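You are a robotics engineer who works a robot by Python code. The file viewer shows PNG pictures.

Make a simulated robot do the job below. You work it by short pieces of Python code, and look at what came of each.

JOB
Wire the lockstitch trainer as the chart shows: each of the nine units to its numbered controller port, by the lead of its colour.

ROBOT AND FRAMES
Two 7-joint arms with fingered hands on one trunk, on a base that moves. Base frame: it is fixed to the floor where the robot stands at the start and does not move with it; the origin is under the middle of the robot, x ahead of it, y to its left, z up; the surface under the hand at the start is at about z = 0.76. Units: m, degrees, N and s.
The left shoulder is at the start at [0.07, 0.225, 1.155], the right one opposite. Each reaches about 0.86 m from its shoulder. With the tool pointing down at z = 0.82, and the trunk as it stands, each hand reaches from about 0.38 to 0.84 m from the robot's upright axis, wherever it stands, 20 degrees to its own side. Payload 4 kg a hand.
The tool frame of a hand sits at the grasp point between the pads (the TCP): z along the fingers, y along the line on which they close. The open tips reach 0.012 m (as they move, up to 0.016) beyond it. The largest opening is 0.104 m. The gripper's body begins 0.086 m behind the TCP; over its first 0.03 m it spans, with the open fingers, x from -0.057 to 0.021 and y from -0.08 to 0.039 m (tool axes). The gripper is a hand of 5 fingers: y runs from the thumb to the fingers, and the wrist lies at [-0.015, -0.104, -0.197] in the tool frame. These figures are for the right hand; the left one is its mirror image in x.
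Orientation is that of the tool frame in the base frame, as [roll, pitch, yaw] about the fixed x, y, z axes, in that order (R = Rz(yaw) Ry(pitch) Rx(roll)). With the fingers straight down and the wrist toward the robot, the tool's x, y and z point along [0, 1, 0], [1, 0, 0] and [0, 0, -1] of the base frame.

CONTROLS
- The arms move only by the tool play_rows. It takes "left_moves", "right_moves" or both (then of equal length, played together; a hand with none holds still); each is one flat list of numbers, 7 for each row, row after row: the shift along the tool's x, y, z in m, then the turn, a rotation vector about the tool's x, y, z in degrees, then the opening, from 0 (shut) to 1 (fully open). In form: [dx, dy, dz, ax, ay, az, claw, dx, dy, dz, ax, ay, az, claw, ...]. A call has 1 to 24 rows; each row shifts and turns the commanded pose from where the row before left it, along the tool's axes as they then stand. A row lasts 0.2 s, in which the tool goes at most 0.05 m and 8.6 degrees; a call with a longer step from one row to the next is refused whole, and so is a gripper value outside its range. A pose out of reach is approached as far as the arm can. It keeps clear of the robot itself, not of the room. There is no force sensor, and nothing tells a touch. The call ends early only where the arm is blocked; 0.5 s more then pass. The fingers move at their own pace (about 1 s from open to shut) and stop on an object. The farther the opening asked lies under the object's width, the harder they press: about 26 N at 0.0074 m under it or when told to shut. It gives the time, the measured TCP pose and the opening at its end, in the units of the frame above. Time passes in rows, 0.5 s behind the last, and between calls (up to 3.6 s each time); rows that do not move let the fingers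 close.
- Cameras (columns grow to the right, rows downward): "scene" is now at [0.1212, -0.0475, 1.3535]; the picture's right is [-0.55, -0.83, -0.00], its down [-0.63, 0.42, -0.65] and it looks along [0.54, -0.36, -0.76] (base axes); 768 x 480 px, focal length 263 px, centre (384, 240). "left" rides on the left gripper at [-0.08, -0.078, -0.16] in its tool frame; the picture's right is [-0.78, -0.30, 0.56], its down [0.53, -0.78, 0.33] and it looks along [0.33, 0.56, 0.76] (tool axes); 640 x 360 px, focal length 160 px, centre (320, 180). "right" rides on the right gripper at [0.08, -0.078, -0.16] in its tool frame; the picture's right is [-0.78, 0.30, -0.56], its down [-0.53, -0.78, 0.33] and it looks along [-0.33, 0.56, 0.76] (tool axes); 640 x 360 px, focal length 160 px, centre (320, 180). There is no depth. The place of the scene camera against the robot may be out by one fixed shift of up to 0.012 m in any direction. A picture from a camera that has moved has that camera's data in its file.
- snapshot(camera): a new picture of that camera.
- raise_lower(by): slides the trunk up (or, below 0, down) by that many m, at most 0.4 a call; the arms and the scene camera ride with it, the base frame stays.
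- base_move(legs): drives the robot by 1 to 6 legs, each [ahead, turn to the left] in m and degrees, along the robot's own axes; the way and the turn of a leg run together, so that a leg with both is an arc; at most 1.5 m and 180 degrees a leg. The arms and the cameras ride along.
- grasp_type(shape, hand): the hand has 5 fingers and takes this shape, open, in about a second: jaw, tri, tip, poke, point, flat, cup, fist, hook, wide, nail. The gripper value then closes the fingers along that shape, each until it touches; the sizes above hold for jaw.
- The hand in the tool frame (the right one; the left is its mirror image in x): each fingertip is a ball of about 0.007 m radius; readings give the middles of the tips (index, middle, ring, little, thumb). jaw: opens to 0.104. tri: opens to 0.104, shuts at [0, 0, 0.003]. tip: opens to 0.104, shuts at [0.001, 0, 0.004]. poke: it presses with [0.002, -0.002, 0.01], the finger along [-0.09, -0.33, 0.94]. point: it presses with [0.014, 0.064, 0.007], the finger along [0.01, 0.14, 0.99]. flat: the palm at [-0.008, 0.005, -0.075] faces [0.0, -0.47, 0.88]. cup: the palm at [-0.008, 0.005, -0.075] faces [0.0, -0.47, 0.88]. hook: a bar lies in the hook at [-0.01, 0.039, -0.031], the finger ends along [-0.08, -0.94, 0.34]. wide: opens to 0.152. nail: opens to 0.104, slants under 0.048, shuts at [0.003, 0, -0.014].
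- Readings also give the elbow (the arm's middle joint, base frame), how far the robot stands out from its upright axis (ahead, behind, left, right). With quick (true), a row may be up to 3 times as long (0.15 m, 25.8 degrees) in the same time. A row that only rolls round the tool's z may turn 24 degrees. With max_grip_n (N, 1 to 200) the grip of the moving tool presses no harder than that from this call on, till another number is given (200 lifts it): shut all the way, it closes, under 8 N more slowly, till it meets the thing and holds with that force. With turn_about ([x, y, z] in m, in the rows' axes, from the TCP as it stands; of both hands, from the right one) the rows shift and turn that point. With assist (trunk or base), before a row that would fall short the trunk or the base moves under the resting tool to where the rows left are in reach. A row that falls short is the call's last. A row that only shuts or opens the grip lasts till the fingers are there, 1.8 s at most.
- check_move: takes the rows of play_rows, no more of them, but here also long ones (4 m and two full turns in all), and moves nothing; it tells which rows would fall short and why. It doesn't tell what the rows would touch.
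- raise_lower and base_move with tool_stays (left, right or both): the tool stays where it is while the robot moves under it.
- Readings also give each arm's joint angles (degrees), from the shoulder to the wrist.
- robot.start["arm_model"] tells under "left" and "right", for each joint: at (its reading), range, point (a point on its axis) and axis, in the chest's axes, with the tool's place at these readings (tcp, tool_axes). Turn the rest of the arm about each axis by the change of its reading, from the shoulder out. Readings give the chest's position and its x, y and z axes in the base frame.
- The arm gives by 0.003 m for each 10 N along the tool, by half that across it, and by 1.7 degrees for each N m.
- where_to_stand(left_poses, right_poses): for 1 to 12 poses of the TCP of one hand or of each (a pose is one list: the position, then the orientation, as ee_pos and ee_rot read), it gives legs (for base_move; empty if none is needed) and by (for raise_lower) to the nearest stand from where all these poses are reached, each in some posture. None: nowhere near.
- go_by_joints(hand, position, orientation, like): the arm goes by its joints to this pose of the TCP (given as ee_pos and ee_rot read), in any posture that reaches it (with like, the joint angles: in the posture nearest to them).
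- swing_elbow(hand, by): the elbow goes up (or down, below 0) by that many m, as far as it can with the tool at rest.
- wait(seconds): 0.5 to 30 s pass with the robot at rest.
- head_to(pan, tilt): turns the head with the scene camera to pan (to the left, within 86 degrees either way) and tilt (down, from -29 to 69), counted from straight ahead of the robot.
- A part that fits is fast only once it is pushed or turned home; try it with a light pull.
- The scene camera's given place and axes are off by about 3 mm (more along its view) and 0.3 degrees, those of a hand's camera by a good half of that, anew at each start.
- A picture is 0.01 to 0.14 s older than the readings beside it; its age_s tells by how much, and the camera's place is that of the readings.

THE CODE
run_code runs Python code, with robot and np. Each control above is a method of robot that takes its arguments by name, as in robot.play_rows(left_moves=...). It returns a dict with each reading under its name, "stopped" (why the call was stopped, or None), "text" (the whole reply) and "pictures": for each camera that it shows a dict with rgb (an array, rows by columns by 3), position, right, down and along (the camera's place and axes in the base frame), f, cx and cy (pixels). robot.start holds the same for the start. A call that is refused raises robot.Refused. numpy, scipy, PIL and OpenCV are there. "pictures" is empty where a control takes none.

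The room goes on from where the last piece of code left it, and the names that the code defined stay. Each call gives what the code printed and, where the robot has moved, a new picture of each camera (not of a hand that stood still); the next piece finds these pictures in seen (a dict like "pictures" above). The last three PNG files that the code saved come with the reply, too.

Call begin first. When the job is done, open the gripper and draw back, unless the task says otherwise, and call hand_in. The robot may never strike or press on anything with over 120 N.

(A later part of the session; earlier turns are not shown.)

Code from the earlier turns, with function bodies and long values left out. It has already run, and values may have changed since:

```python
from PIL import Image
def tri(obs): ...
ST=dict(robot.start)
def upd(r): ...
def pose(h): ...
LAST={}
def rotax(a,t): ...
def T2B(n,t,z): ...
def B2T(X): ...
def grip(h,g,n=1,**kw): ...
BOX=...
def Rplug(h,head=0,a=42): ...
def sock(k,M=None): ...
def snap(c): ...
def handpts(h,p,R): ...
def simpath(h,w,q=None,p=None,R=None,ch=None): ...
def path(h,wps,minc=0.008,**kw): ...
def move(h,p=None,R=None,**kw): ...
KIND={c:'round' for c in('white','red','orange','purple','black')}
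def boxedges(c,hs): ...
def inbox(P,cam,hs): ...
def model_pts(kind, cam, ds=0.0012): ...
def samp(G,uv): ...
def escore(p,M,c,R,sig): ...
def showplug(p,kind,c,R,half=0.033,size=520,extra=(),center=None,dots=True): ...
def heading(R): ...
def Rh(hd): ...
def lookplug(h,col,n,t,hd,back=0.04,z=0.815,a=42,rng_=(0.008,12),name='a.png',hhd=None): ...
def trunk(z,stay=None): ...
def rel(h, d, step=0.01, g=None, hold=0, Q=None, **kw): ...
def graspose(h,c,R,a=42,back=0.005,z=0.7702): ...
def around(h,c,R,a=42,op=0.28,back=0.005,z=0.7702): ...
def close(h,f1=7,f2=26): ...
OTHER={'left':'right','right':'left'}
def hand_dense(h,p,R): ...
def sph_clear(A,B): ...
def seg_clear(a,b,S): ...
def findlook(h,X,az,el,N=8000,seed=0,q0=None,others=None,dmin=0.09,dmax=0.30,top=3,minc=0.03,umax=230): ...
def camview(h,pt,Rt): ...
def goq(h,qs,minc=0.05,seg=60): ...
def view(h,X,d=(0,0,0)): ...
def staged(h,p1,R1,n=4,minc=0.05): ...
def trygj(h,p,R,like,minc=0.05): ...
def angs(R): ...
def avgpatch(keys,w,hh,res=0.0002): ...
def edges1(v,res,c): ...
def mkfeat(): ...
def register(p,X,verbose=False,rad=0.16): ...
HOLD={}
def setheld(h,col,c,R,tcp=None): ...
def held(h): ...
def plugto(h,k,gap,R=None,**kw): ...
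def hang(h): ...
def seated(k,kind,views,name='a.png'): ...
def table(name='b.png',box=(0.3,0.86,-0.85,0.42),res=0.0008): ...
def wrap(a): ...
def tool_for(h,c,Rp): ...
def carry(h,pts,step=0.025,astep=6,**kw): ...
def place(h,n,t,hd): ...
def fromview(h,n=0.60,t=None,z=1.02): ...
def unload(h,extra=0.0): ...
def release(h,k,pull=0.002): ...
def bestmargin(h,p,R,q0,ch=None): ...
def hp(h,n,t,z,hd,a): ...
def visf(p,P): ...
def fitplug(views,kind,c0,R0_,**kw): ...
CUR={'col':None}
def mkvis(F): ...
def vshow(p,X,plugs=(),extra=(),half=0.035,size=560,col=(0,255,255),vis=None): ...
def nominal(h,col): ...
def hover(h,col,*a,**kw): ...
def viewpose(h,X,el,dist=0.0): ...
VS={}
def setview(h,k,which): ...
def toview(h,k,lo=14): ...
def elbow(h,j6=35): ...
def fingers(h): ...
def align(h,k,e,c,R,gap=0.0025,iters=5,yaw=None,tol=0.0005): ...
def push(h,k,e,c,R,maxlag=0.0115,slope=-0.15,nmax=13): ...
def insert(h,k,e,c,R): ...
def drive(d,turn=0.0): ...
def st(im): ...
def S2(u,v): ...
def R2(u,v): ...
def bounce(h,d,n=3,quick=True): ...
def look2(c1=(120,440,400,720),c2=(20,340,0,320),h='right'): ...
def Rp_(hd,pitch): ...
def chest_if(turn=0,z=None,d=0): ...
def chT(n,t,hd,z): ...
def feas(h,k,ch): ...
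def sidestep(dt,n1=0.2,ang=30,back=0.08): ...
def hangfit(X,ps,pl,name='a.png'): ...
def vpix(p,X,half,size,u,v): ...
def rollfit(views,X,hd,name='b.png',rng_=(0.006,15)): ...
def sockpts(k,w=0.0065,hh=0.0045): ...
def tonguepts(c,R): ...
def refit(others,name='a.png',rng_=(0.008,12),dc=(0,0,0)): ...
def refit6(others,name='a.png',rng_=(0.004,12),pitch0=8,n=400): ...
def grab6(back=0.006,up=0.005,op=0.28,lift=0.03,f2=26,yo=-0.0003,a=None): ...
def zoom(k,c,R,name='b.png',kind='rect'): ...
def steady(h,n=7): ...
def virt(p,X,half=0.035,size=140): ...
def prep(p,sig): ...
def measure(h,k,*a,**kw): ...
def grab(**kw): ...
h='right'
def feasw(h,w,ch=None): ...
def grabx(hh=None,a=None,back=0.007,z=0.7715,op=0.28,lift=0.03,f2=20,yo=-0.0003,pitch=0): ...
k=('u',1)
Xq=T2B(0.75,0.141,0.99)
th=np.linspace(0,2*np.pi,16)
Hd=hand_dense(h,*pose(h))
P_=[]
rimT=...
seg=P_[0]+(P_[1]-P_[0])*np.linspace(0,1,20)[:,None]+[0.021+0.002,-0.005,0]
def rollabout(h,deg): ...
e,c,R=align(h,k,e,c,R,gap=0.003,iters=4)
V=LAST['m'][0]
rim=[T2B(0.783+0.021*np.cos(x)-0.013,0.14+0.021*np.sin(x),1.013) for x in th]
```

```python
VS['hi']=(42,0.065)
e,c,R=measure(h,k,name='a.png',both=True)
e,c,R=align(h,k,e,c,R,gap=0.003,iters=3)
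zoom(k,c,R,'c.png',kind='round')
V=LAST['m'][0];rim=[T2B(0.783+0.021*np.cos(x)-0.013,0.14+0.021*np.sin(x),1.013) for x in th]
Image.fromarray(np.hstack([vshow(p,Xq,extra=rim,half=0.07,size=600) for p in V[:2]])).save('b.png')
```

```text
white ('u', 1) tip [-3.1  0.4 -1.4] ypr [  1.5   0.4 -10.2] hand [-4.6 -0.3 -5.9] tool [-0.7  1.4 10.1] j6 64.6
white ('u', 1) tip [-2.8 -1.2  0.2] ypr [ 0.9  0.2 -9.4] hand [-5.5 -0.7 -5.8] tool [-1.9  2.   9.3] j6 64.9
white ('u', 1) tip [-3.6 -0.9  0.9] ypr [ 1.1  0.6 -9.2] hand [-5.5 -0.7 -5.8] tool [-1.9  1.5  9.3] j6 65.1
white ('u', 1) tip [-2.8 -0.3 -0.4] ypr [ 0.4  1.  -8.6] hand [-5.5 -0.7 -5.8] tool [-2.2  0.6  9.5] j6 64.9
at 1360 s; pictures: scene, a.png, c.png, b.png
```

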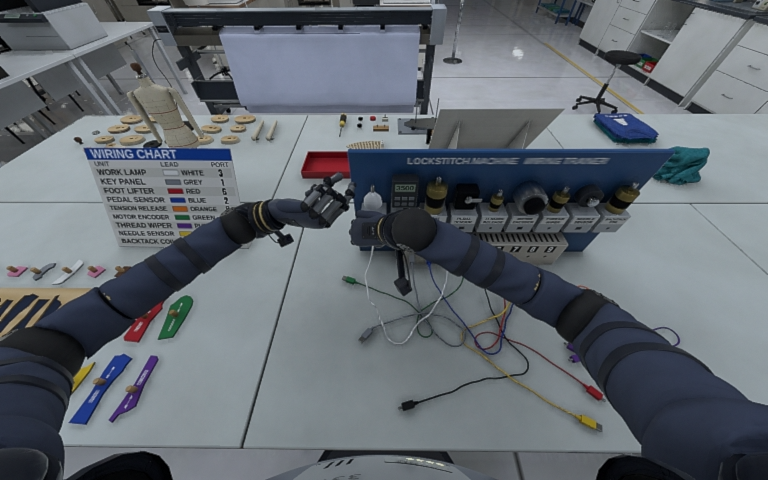

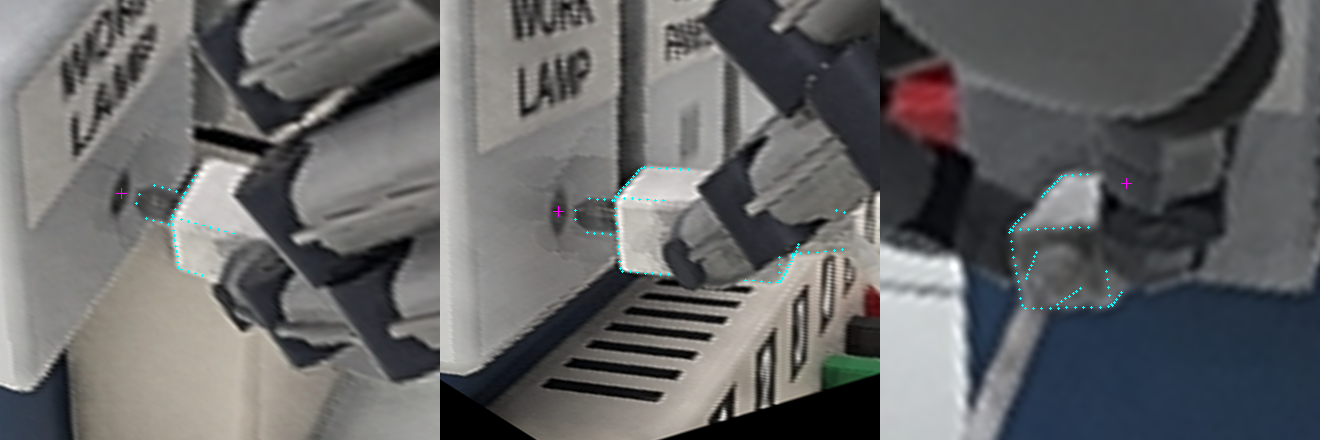

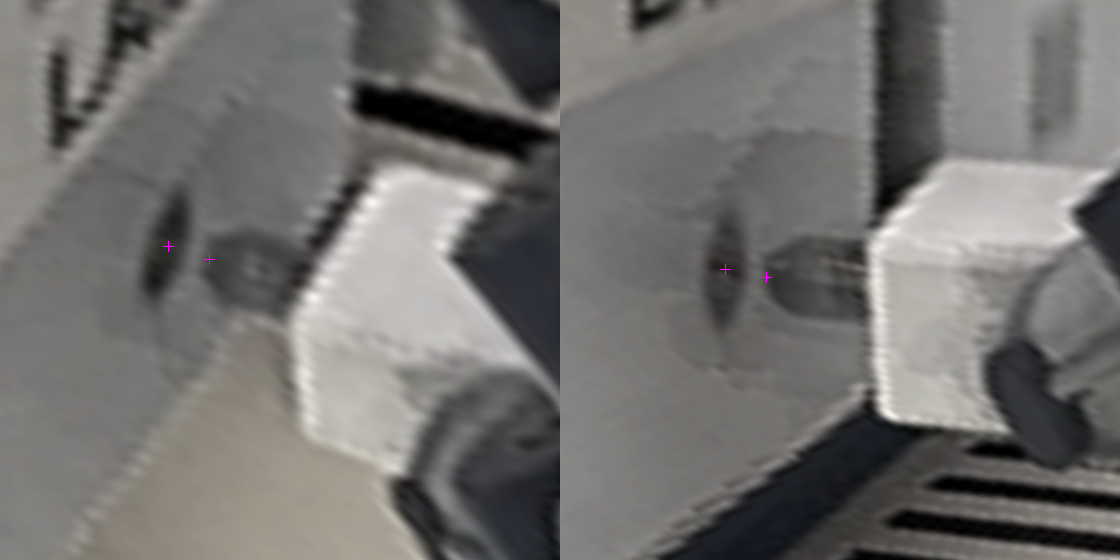

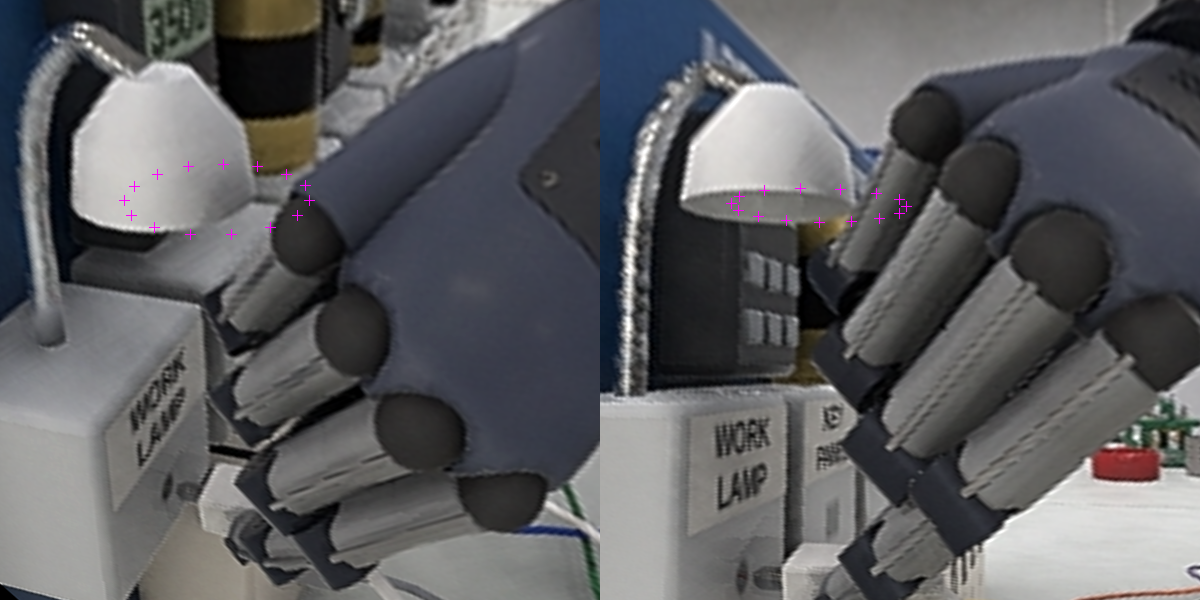

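```python
P_=[]
for a_,b_ in[((307,238),(325,122)),((228,305),(238,262))]:
    Y,e_=tri([vpix(V[0],Xq,0.07,600,*a_),vpix(V[1],Xq,0.07,600,*b_)]);P_.append(B2T(Y));print(np.round(B2T(Y),4),e_)
seg=P_[0]+(P_[1]-P_[0])*np.linspace(0,1,20)[:,None]+[0.013+0.006,0,0]
dd=np.linalg.norm(seg[:,None]-rimT[None],axis=2).min();print('axis distance',dd)
if dd>0.010:
    e,c,R,ok=push(h,k,e,c,R);print(ok,ST['right_grip_width'],ST['right_fingertips'][0],ST['right_fingertips'][4])
```

```text
[0.7381 0.1737 1.022 ] [[-0.1, -0.1], [0.1, 0.1]]
[0.7599 0.1599 0.9969] [[-0.4, -0.3], [0.3, 0.3]]
axis distance 0.009635559444188611
at 1360 s; pictures: none, as the robot has not moved
```

```python
def release(h,k,pull=0.002):
    col=HOLD[h][0];unload(h,pull)
    measure(h,k,verbose=False,name=None,n=150)
    rel(h,T2B(pull,0,0),step=0.003)
    grip(h,0.23,n=2);HOLD.pop(h)
    if k[0]=='u': rel(h,T2B(-0.02,0,0.006),step=0.007);rel(h,T2B(-0.022,0,0.034),step=0.012)
    else: rel(h,T2B(-0.012,0,0.02),step=0.008);rel(h,T2B(-0.03,0,0.02),step=0.015)
    seated(k,KIND[col],[register(snap(x),sock(k)) for x in(OTHER[h],h)],'c.png')
e,c,R,ok=push(h,k,e,c,R);print(ok,ST['right_grip_width'],ST['right_fingertips'][0],ST['right_fingertips'][4])
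```

```text
cmd 2.5 depth 0.9 rear [ 0.7 -0.2] [-0.9  0.1 -8.8]
  cmd 4.0 depth 0.9 rear [ 0.7 -0.1] [-1.1 -0.  -8.7]
  cmd 5.5 depth 1.8 rear [1.3 0.1] [-1.1 -0.  -7.6]
  cmd 8.5 depth 3.1 rear [0.8 0. ] [-1.7 -0.6 -7.7]
  cmd 11.5 depth 4.9 rear [ 1.1 -1.2] [-1.4 -1.1 -7.4]
  cmd 14.5 depth 5.2 rear [1.2 0.5] [-2.1  0.3 -6.8]
  cmd 17.5 depth 9.5 rear [ 0.2 -0.1] [-1.  -0.1 -7.1]
  cmd 20.5 depth 9.9 rear [ 0.2 -0.3] [-0.4 -0.4 -6.7]
True 0.0065 [0.0012, 0.0112, 0.0038] [0.0002, -0.0118, 0.0027]
at 1367 s; pictures: scene, right, left, b.png
```

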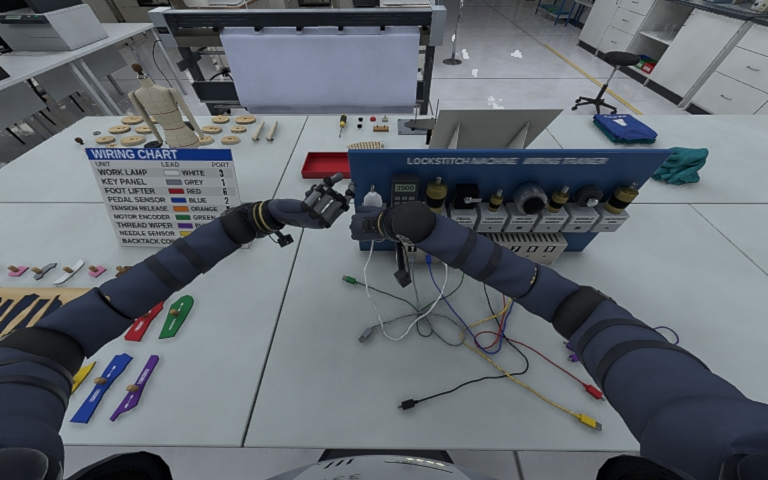

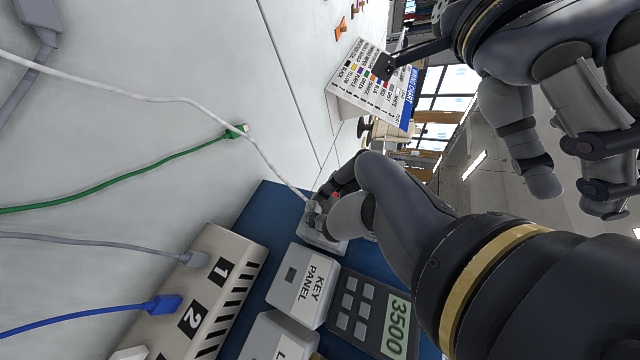

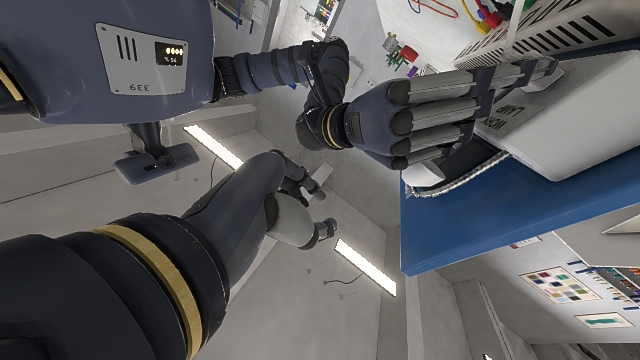

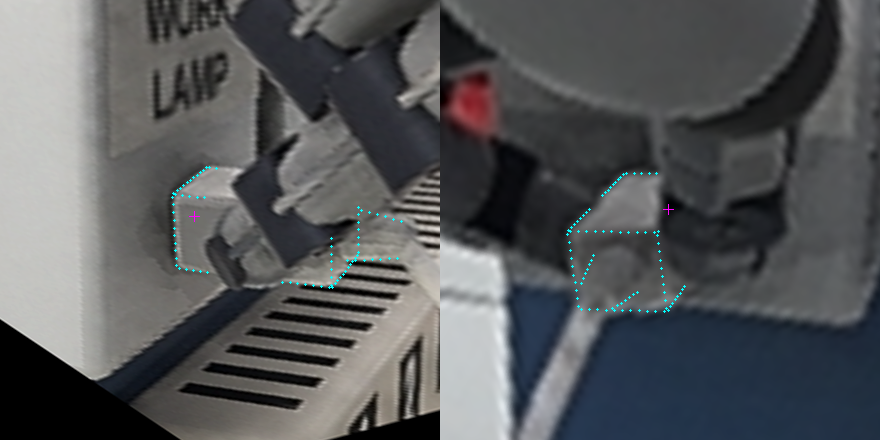

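```python
release(h,k)
move('right',T2B(0.62,0.0,1.02),Rplug('right',15,42))
move('left',pose('left')[0]+T2B(-0.03,0.13,-0.02))
move('right',T2B(0.62,-0.25,1.0),Rplug('right',20,42))
ps=table('b.png',box=(0.3,0.86,-0.55,0.42),res=0.0007);print(ST['left_joint angles'],ST['right_joint angles'])
```

```text
white ('u', 1) tip [10.  -0.  -0.4] ypr [-0.4 -0.1 -8.8] hand [-5.3 -0.7 -5.7] tool [-1.4  2.1  9.6] j6 63.6
('u', 1) seated: gap mm 0.0 [-0.4  0.1] [ 0.5  0.1 -8.6]
[29.7, 63.3, -45.1, 93.8, 0.0, 69.4, -34.3] [35.0, 100.8, -53.9, 111.8, -29.7, 50.1, 37.0]
at 1378 s; pictures: scene, right, left, c.png, b.png
```

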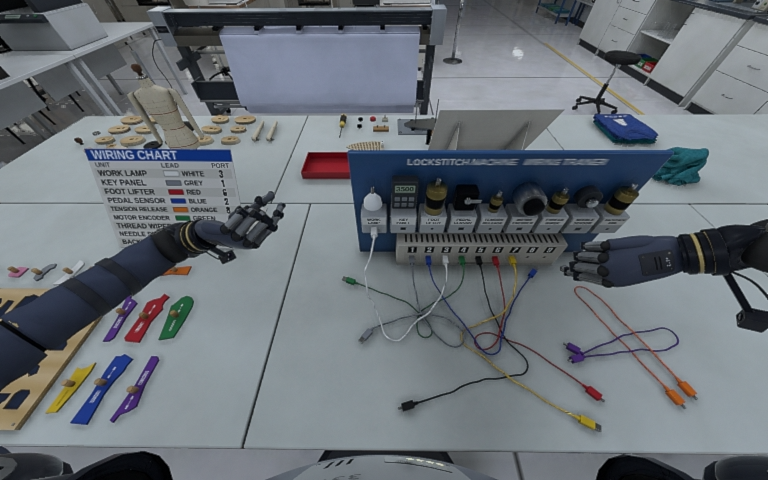

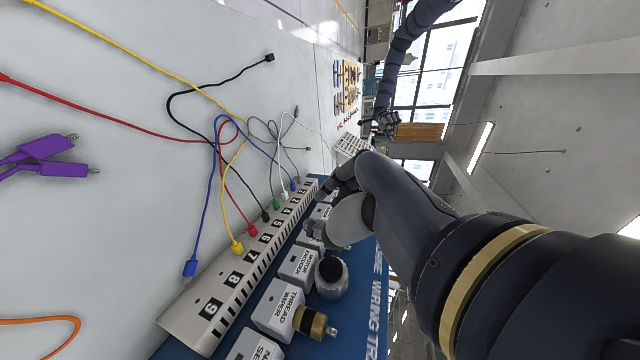

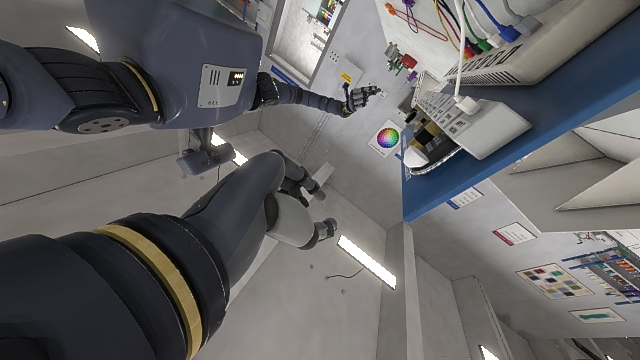

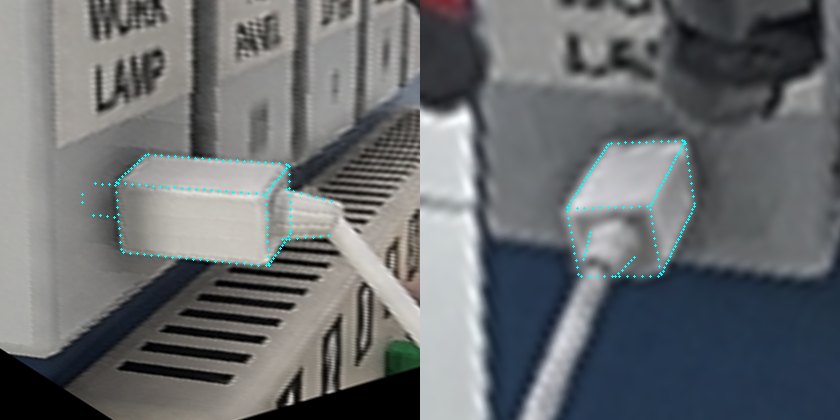

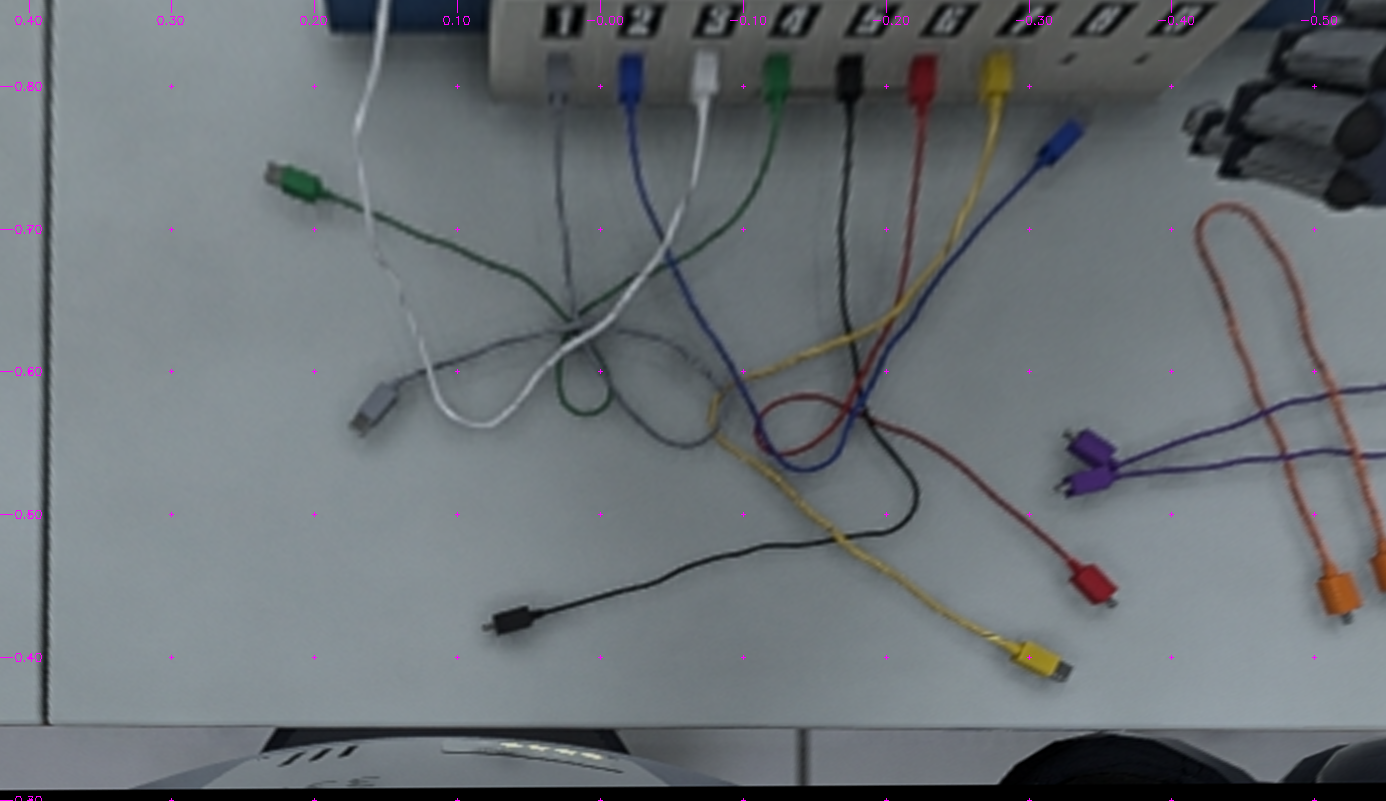

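```python
BOX['w1']=([0.745,0.13,0.915],[0.79,0.152,0.935])
move(h,*hp(h,0.54,0.02,0.95,70,42))
w=[hp(h,0.55,0.16,0.87,105,42),hp(h,0.565,0.175,0.815,108,42)]
feasw(h,w+[hp(h,0.577,0.153,0.772,110,42)])
path(h,w,g=0.28)
pic=snap(h);CUR['col']='grey';LAST['hov']=(h,'grey',T2B(0.572,0.158,0.7664),Rh(140),False,42,pic);refit([],rng_=(0.008,12))
```

```text
[ 49.  11. -76.  64. -78.  95.  14.] 0.0 20 {'table': 0.028, 'trainer': 0.016, 'lamp': 0.018, 'w1': 0.005}
grey at [0.5751 0.1559 0.7664] heading 139.7
at 1383 s; pictures: scene, right, a.png
```

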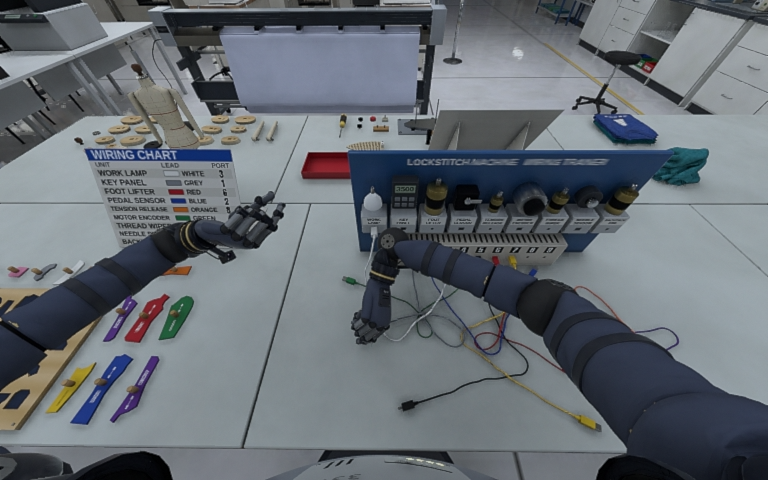

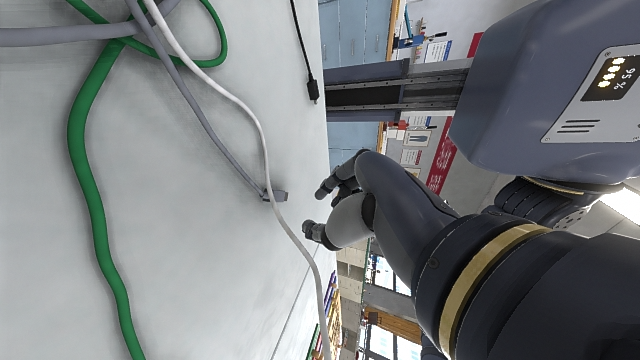

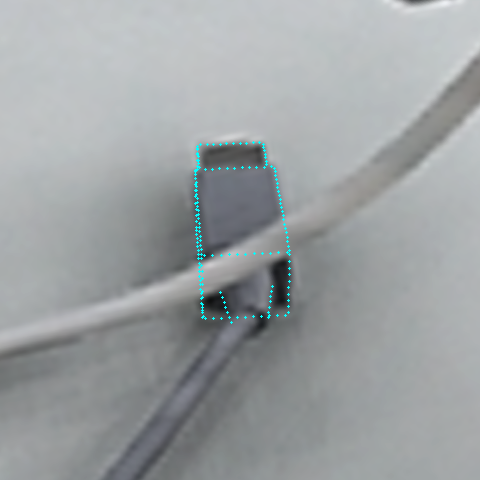

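```python
grabx(hh=107,back=0.004,op=0.3,lift=0.015,f2=18)
```

```text
around err mm [-0.1  0.   0.6] [48.6, 11.5, -75.7, 64.8, -77.1, 92.5, 15.9]
closed 0.0092 0.0096 [0.0006, 0.0089, 0.0039] [-0.0002, -0.0158, 0.0033]
w 0.0097
at 1388 s; pictures: scene, right, a.png
```

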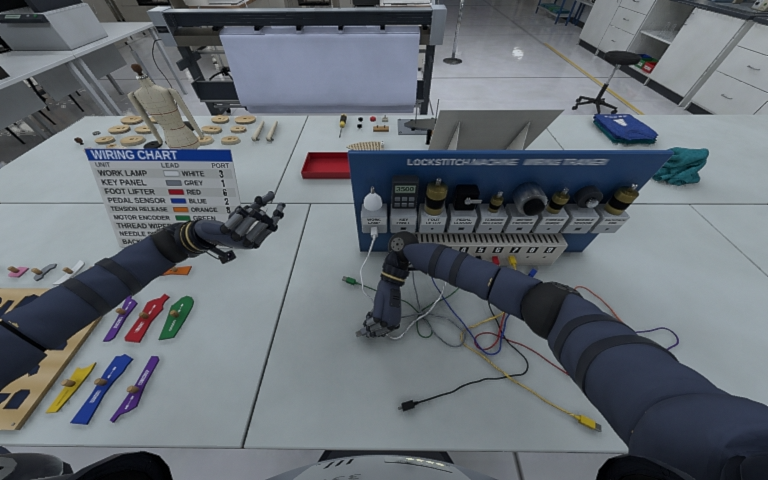

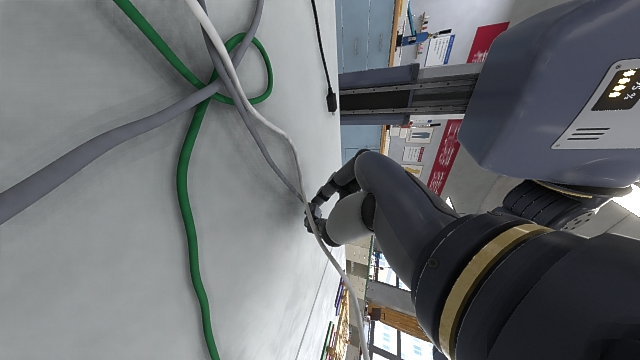

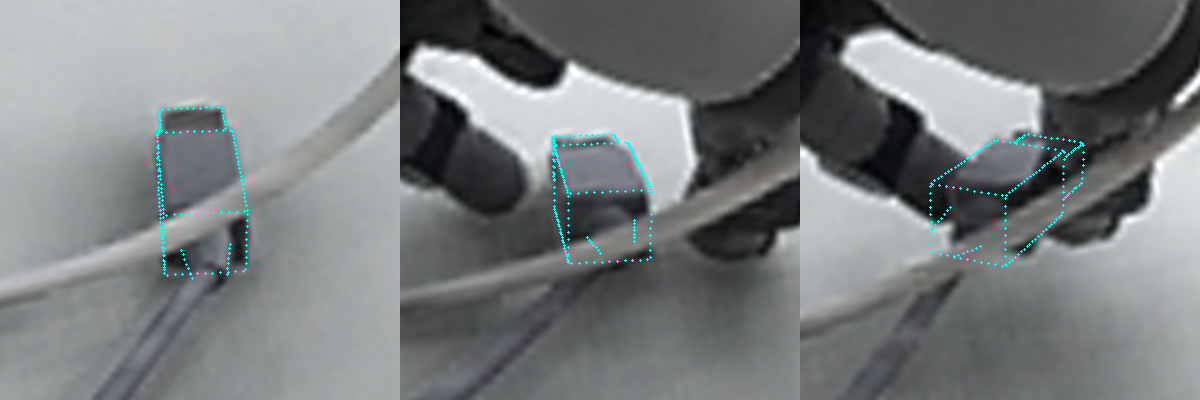

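```python
k=('u',2)
carry(h,[(0.52,0.16,0.795,100),(0.50,0.08,0.81,75),(0.55,0.04,0.87,45),(0.62,0.06,0.92,15),(0.69,0.067,0.93,0)],step=0.015,astep=5);elbow(h)
print(ST['right_joint angles'],ST['right_grip_width'])
```

```text
[31.1, 36.8, -49.7, 125.5, -144.4, 58.8, 141.7] 0.0097
at 1395 s; pictures: scene, right
```

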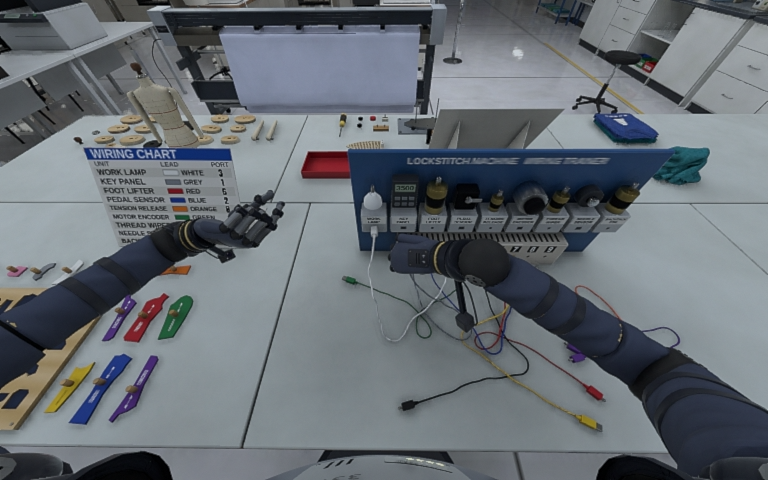

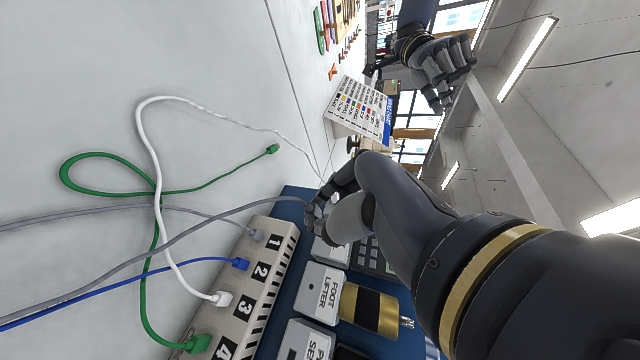

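```python
plugto(h,k,0.011,step=0.012,minc=0.002)
VS['lo']=(20,0.01);VS['hi']=(44,0.05);setview('left',k,'lo')
e,c,R=measure(h,k,name='a.png',both=True,verbose=True,rng_=(0.004,9));print(ST['right_grip_width'],ST['right_fingertips'][0],ST['right_fingertips'][4])
```

```text
reg n 81 med|r| 0.18 shift mm [ 0.6 -1.4 -0.1] rot [-1.  -0.   0.6]
reg n 83 med|r| 0.14 shift mm [-0.5  0.2  0.8] rot [-0.2 -0.3  0.3]
reg n 201 med|r| 0.11 shift mm [-0.6  0.4  0.1] rot [-0.1  0.2  0.5]
grey ('u', 2) tip [-9.9 -0.3  1.4] ypr [ 4.8 -1.8 -1.3] hand [-0.3 -0.   0.1] tool [-1.2 -3.   8. ] j6 55.5
0.0097 [0.0006, 0.0089, 0.0039] [-0.0002, -0.0158, 0.0033]
at 1400 s; pictures: scene, right, left, a.png
```

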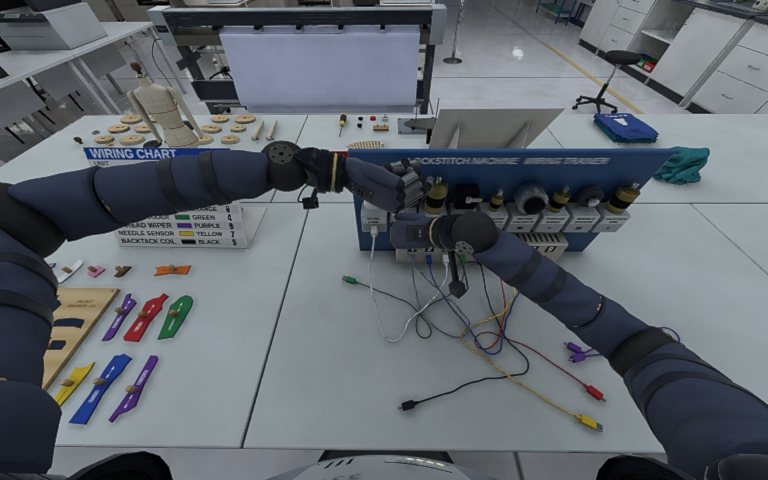

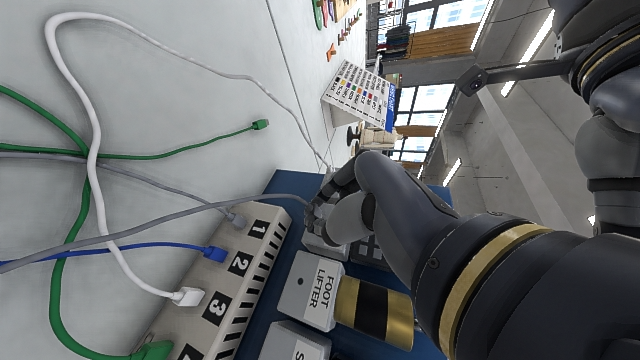

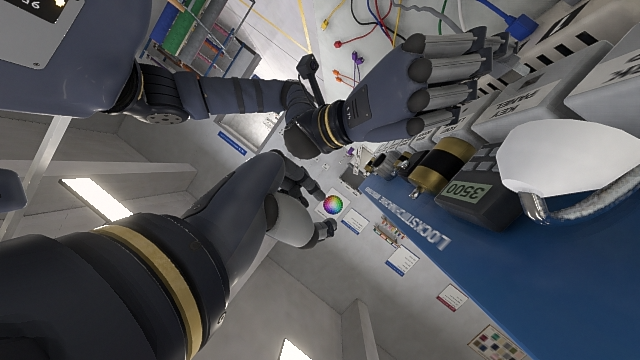

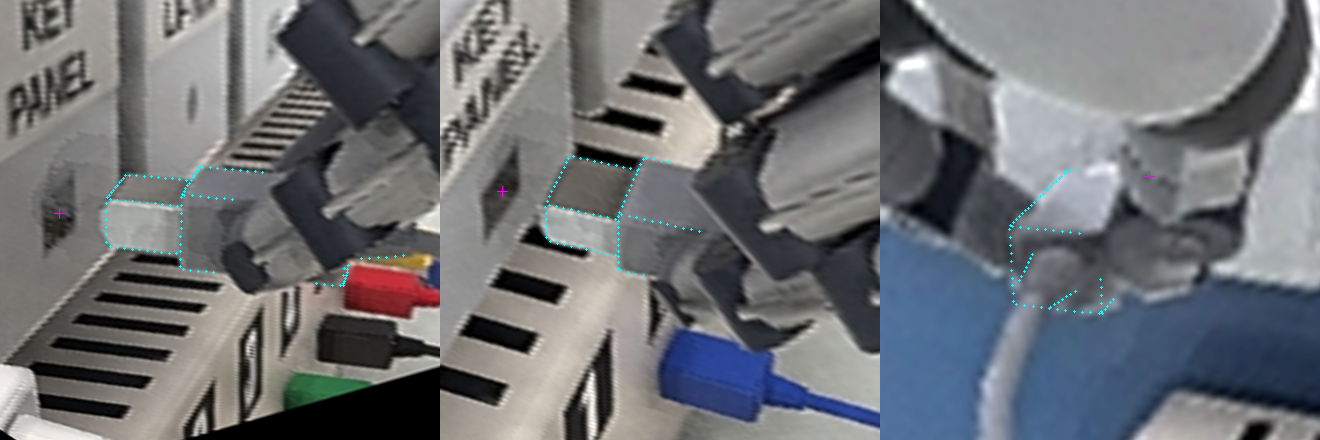

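```python
e,c,R=align(h,k,e,c,R,gap=0.003,iters=4)
zoom(k,c,R,'c.png')
if max(abs(e[1]),abs(e[2]))<0.0008:
    e,c,R,ok=push(h,k,e,c,R);print(ok,ST['right_grip_width'],ST['right_fingertips'][0],ST['right_fingertips'][4])
```

```text
grey ('u', 2) tip [-3.   0.2  0.1] ypr [ 3.  -2.  -1.8] hand [-4.   1.5  1. ] tool [-1.4 -2.7  8.1] j6 57.3
  cmd 2.5 depth 0.4 rear [-1.4 -0.5] [ 3.1 -1.8 -1.4]
  cmd 4.0 depth 2.8 rear [-0.1 -0.8] [ 1.2 -2.4 -0.1]
  cmd 7.0 depth 3.6 rear [ 0.1 -0.9] [ 0.5 -1.9  0.4]
  cmd 10.0 depth 5.6 rear [ 0.  -0.9] [ 0.8 -2.4  1. ]
  cmd 13.0 depth 8.1 rear [ 0.6 -1. ] [ 0.3 -2.   0.2]
  cmd 16.0 depth 7.9 rear [ 0.7 -1.2] [ 0.5 -2.4 -0.3]
  cmd 19.0 depth 10.6 rear [0.5 0.1] [-0.5 -1.4 -0.3]
  cmd 22.0 depth 11.7 rear [0.6 0.2] [-0.  -0.7 -0.7]
  cmd 25.0 depth 12.0 rear [ 0.3 -0.2] [ 0.6 -1.4 -1.2]
True 0.0081 [0.0012, 0.0075, 0.0038] [0.0018, -0.0161, 0.0033]
at 1410 s; pictures: scene, right, left, a.png, c.png, b.png
```

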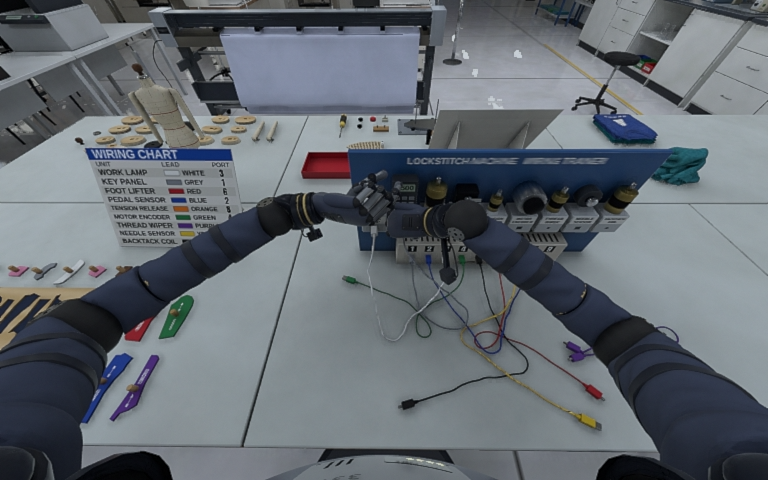

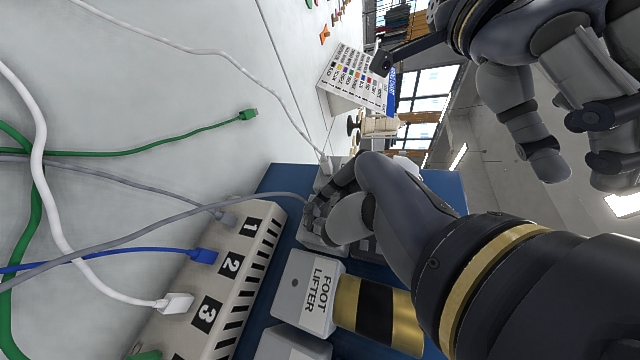

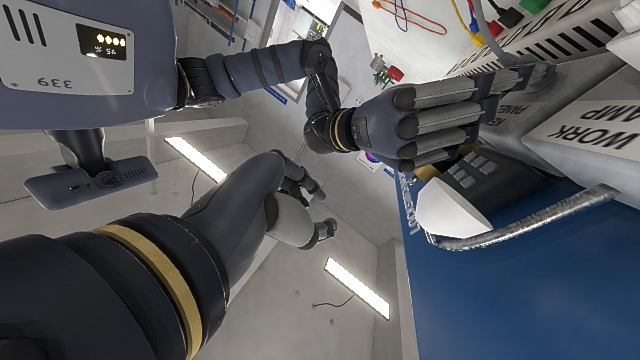

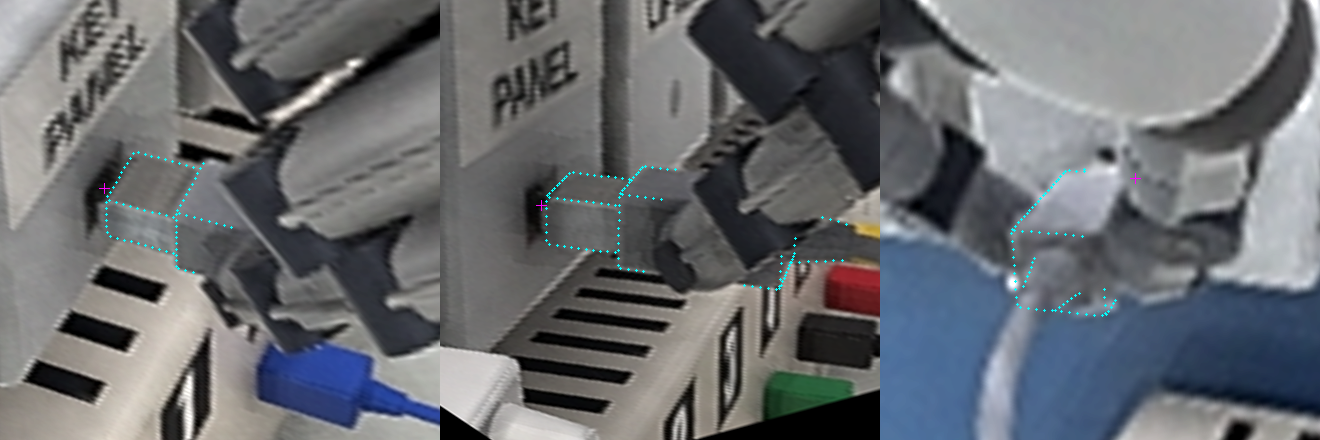

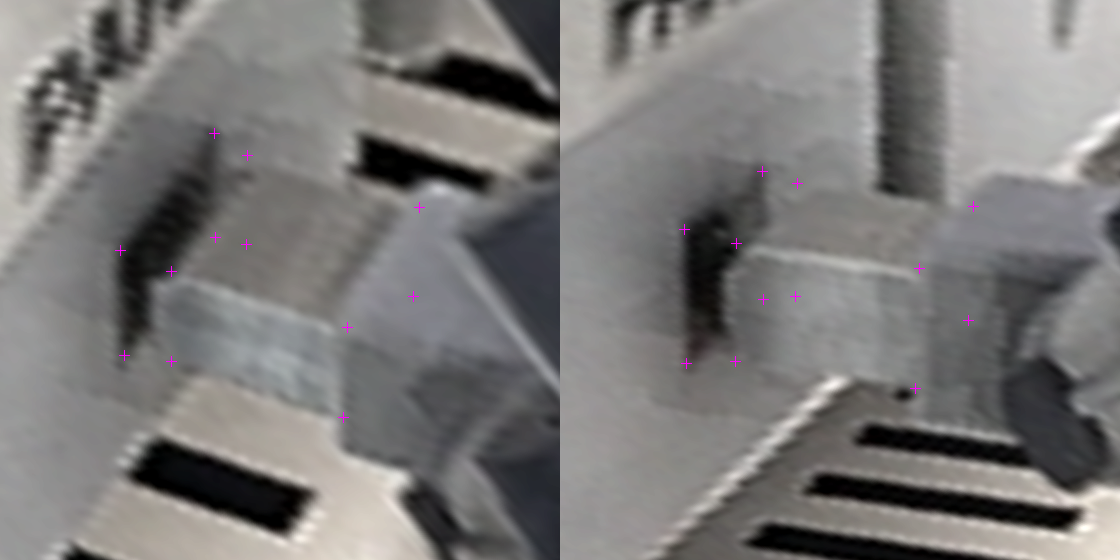

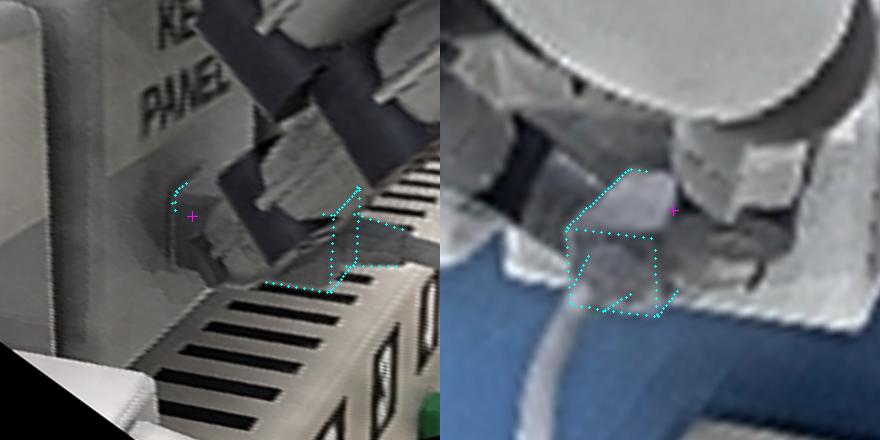

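```python
release(h,k)
move('right',T2B(0.62,-0.05,1.02),Rplug('right',15,42))
move('left',pose('left')[0]+T2B(-0.04,0.2,-0.02))
move('right',T2B(0.58,-0.25,1.05),Rplug('right',20,42))
ps=table('b.png',box=(0.3,0.86,-0.55,0.42),res=0.0007);print(ST['left_joint angles'],ST['right_joint angles'])
BOX['w2']=([0.745,0.057,0.915],[0.79,0.077,0.935])
```

```text
grey ('u', 2) tip [12.8  0.9  0.2] ypr [ 1.1 -1.3 -3.3] hand [-3.9  1.5  1.1] tool [-0.1 -2.4  7.6] j6 56.1
('u', 2) seated: gap mm -0.7 [-0.2 -0.5] [ 0.9 -0.7 -1.4]
[32.9, 67.9, -47.9, 100.1, -1.9, 64.0, -32.5] [38.1, 112.6, -55.6, 119.2, -21.2, 51.6, 34.1]
at 1420 s; pictures: scene, right, left, c.png, b.png
```

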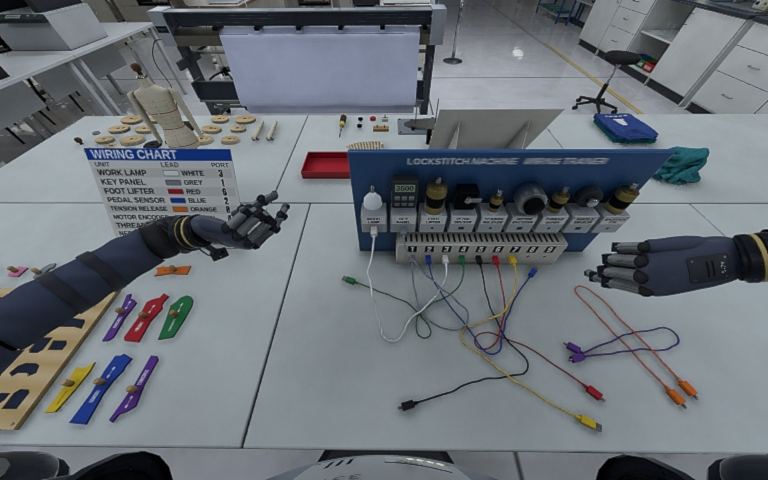

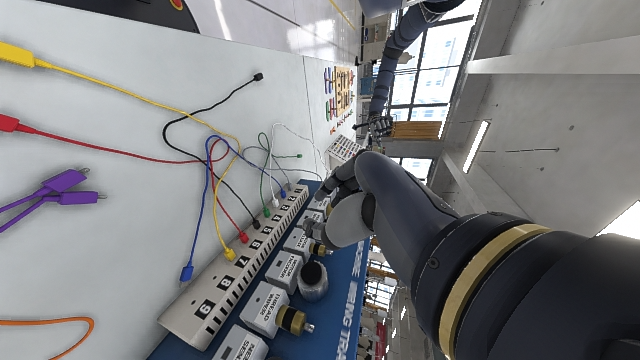

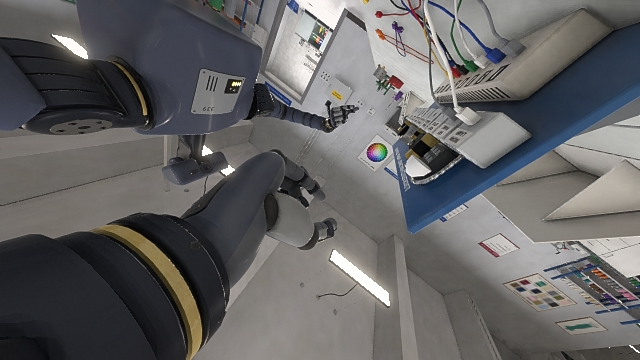

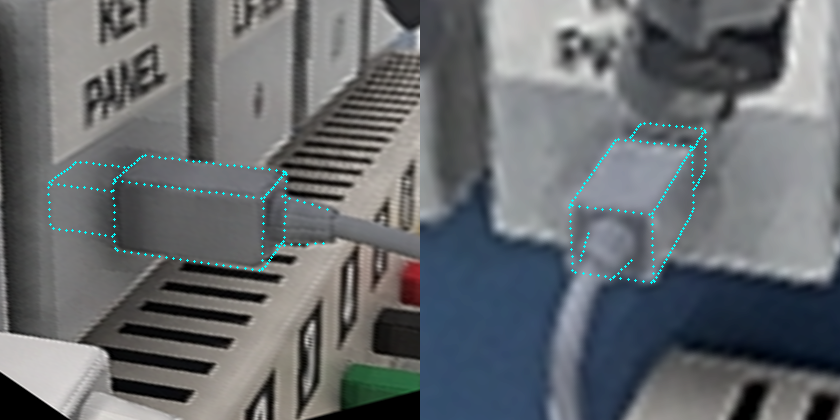

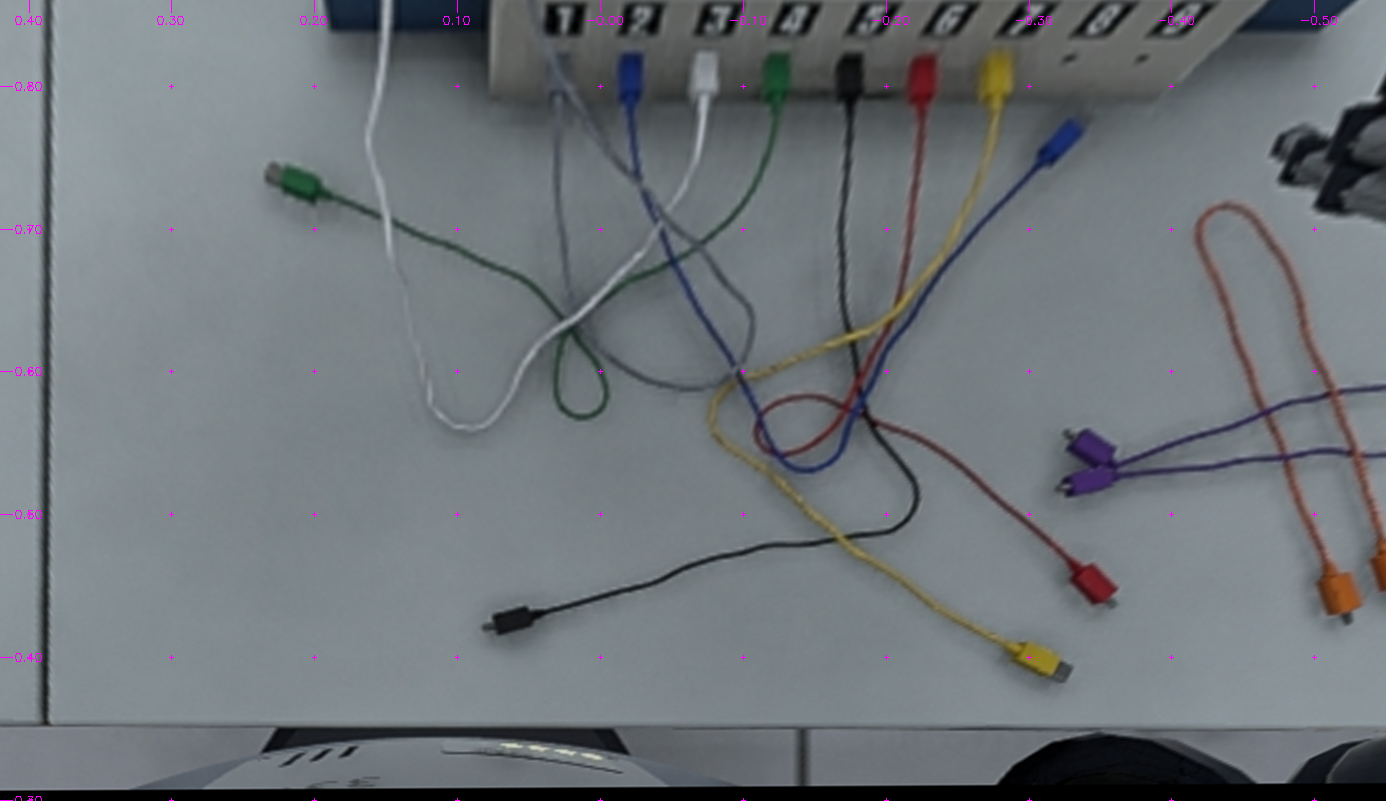

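```python
trunk(1.28,'both')
path('left',[(T2B(0.60,0.42,1.03),Rplug('left',-25,45))])
move('right',T2B(0.58,-0.22,1.02))
print(ST['left_joint angles'],ST['right_joint angles'])
sidestep(-0.27,n1=0.2,ang=35)
print(B2T(pose('right')[0]),B2T(pose('left')[0]))
upd(robot.head_to(pan=0,tilt=50))
h='right';CUR['col']='blue'
path(h,[hp(h,0.66,-0.36,0.92,0,42),hp(h,0.72,-0.335,0.83,-5,42)],g=0.28)
pic=snap(h);LAST['hov']=(h,'blue',T2B(0.755,-0.318,0.7664),Rh(-42),False,42,pic);refit([],rng_=(0.012,14))
c=LAST['hov'][2];Image.fromarray(vshow(pic,c,half=0.1,size=600)).save('b.png')
```

```text
[20.2, 100.3, -46.3, 119.0, -26.0, 41.2, 27.6] [33.7, 103.5, -62.7, 120.6, -27.2, 39.2, 29.8]
0.12104068535921939 -0.1622465792791036 -0.5682024615884131
(array([ 0.1968, -0.1627]), np.float64(-0.5990442950811499))
[ 0.5727 -0.499   1.0196] [0.6    0.1402 1.0317]
blue at [ 0.7591 -0.3165  0.7664] heading -44.2
at 1440 s; pictures: scene, right, left, a.png, b.png
```

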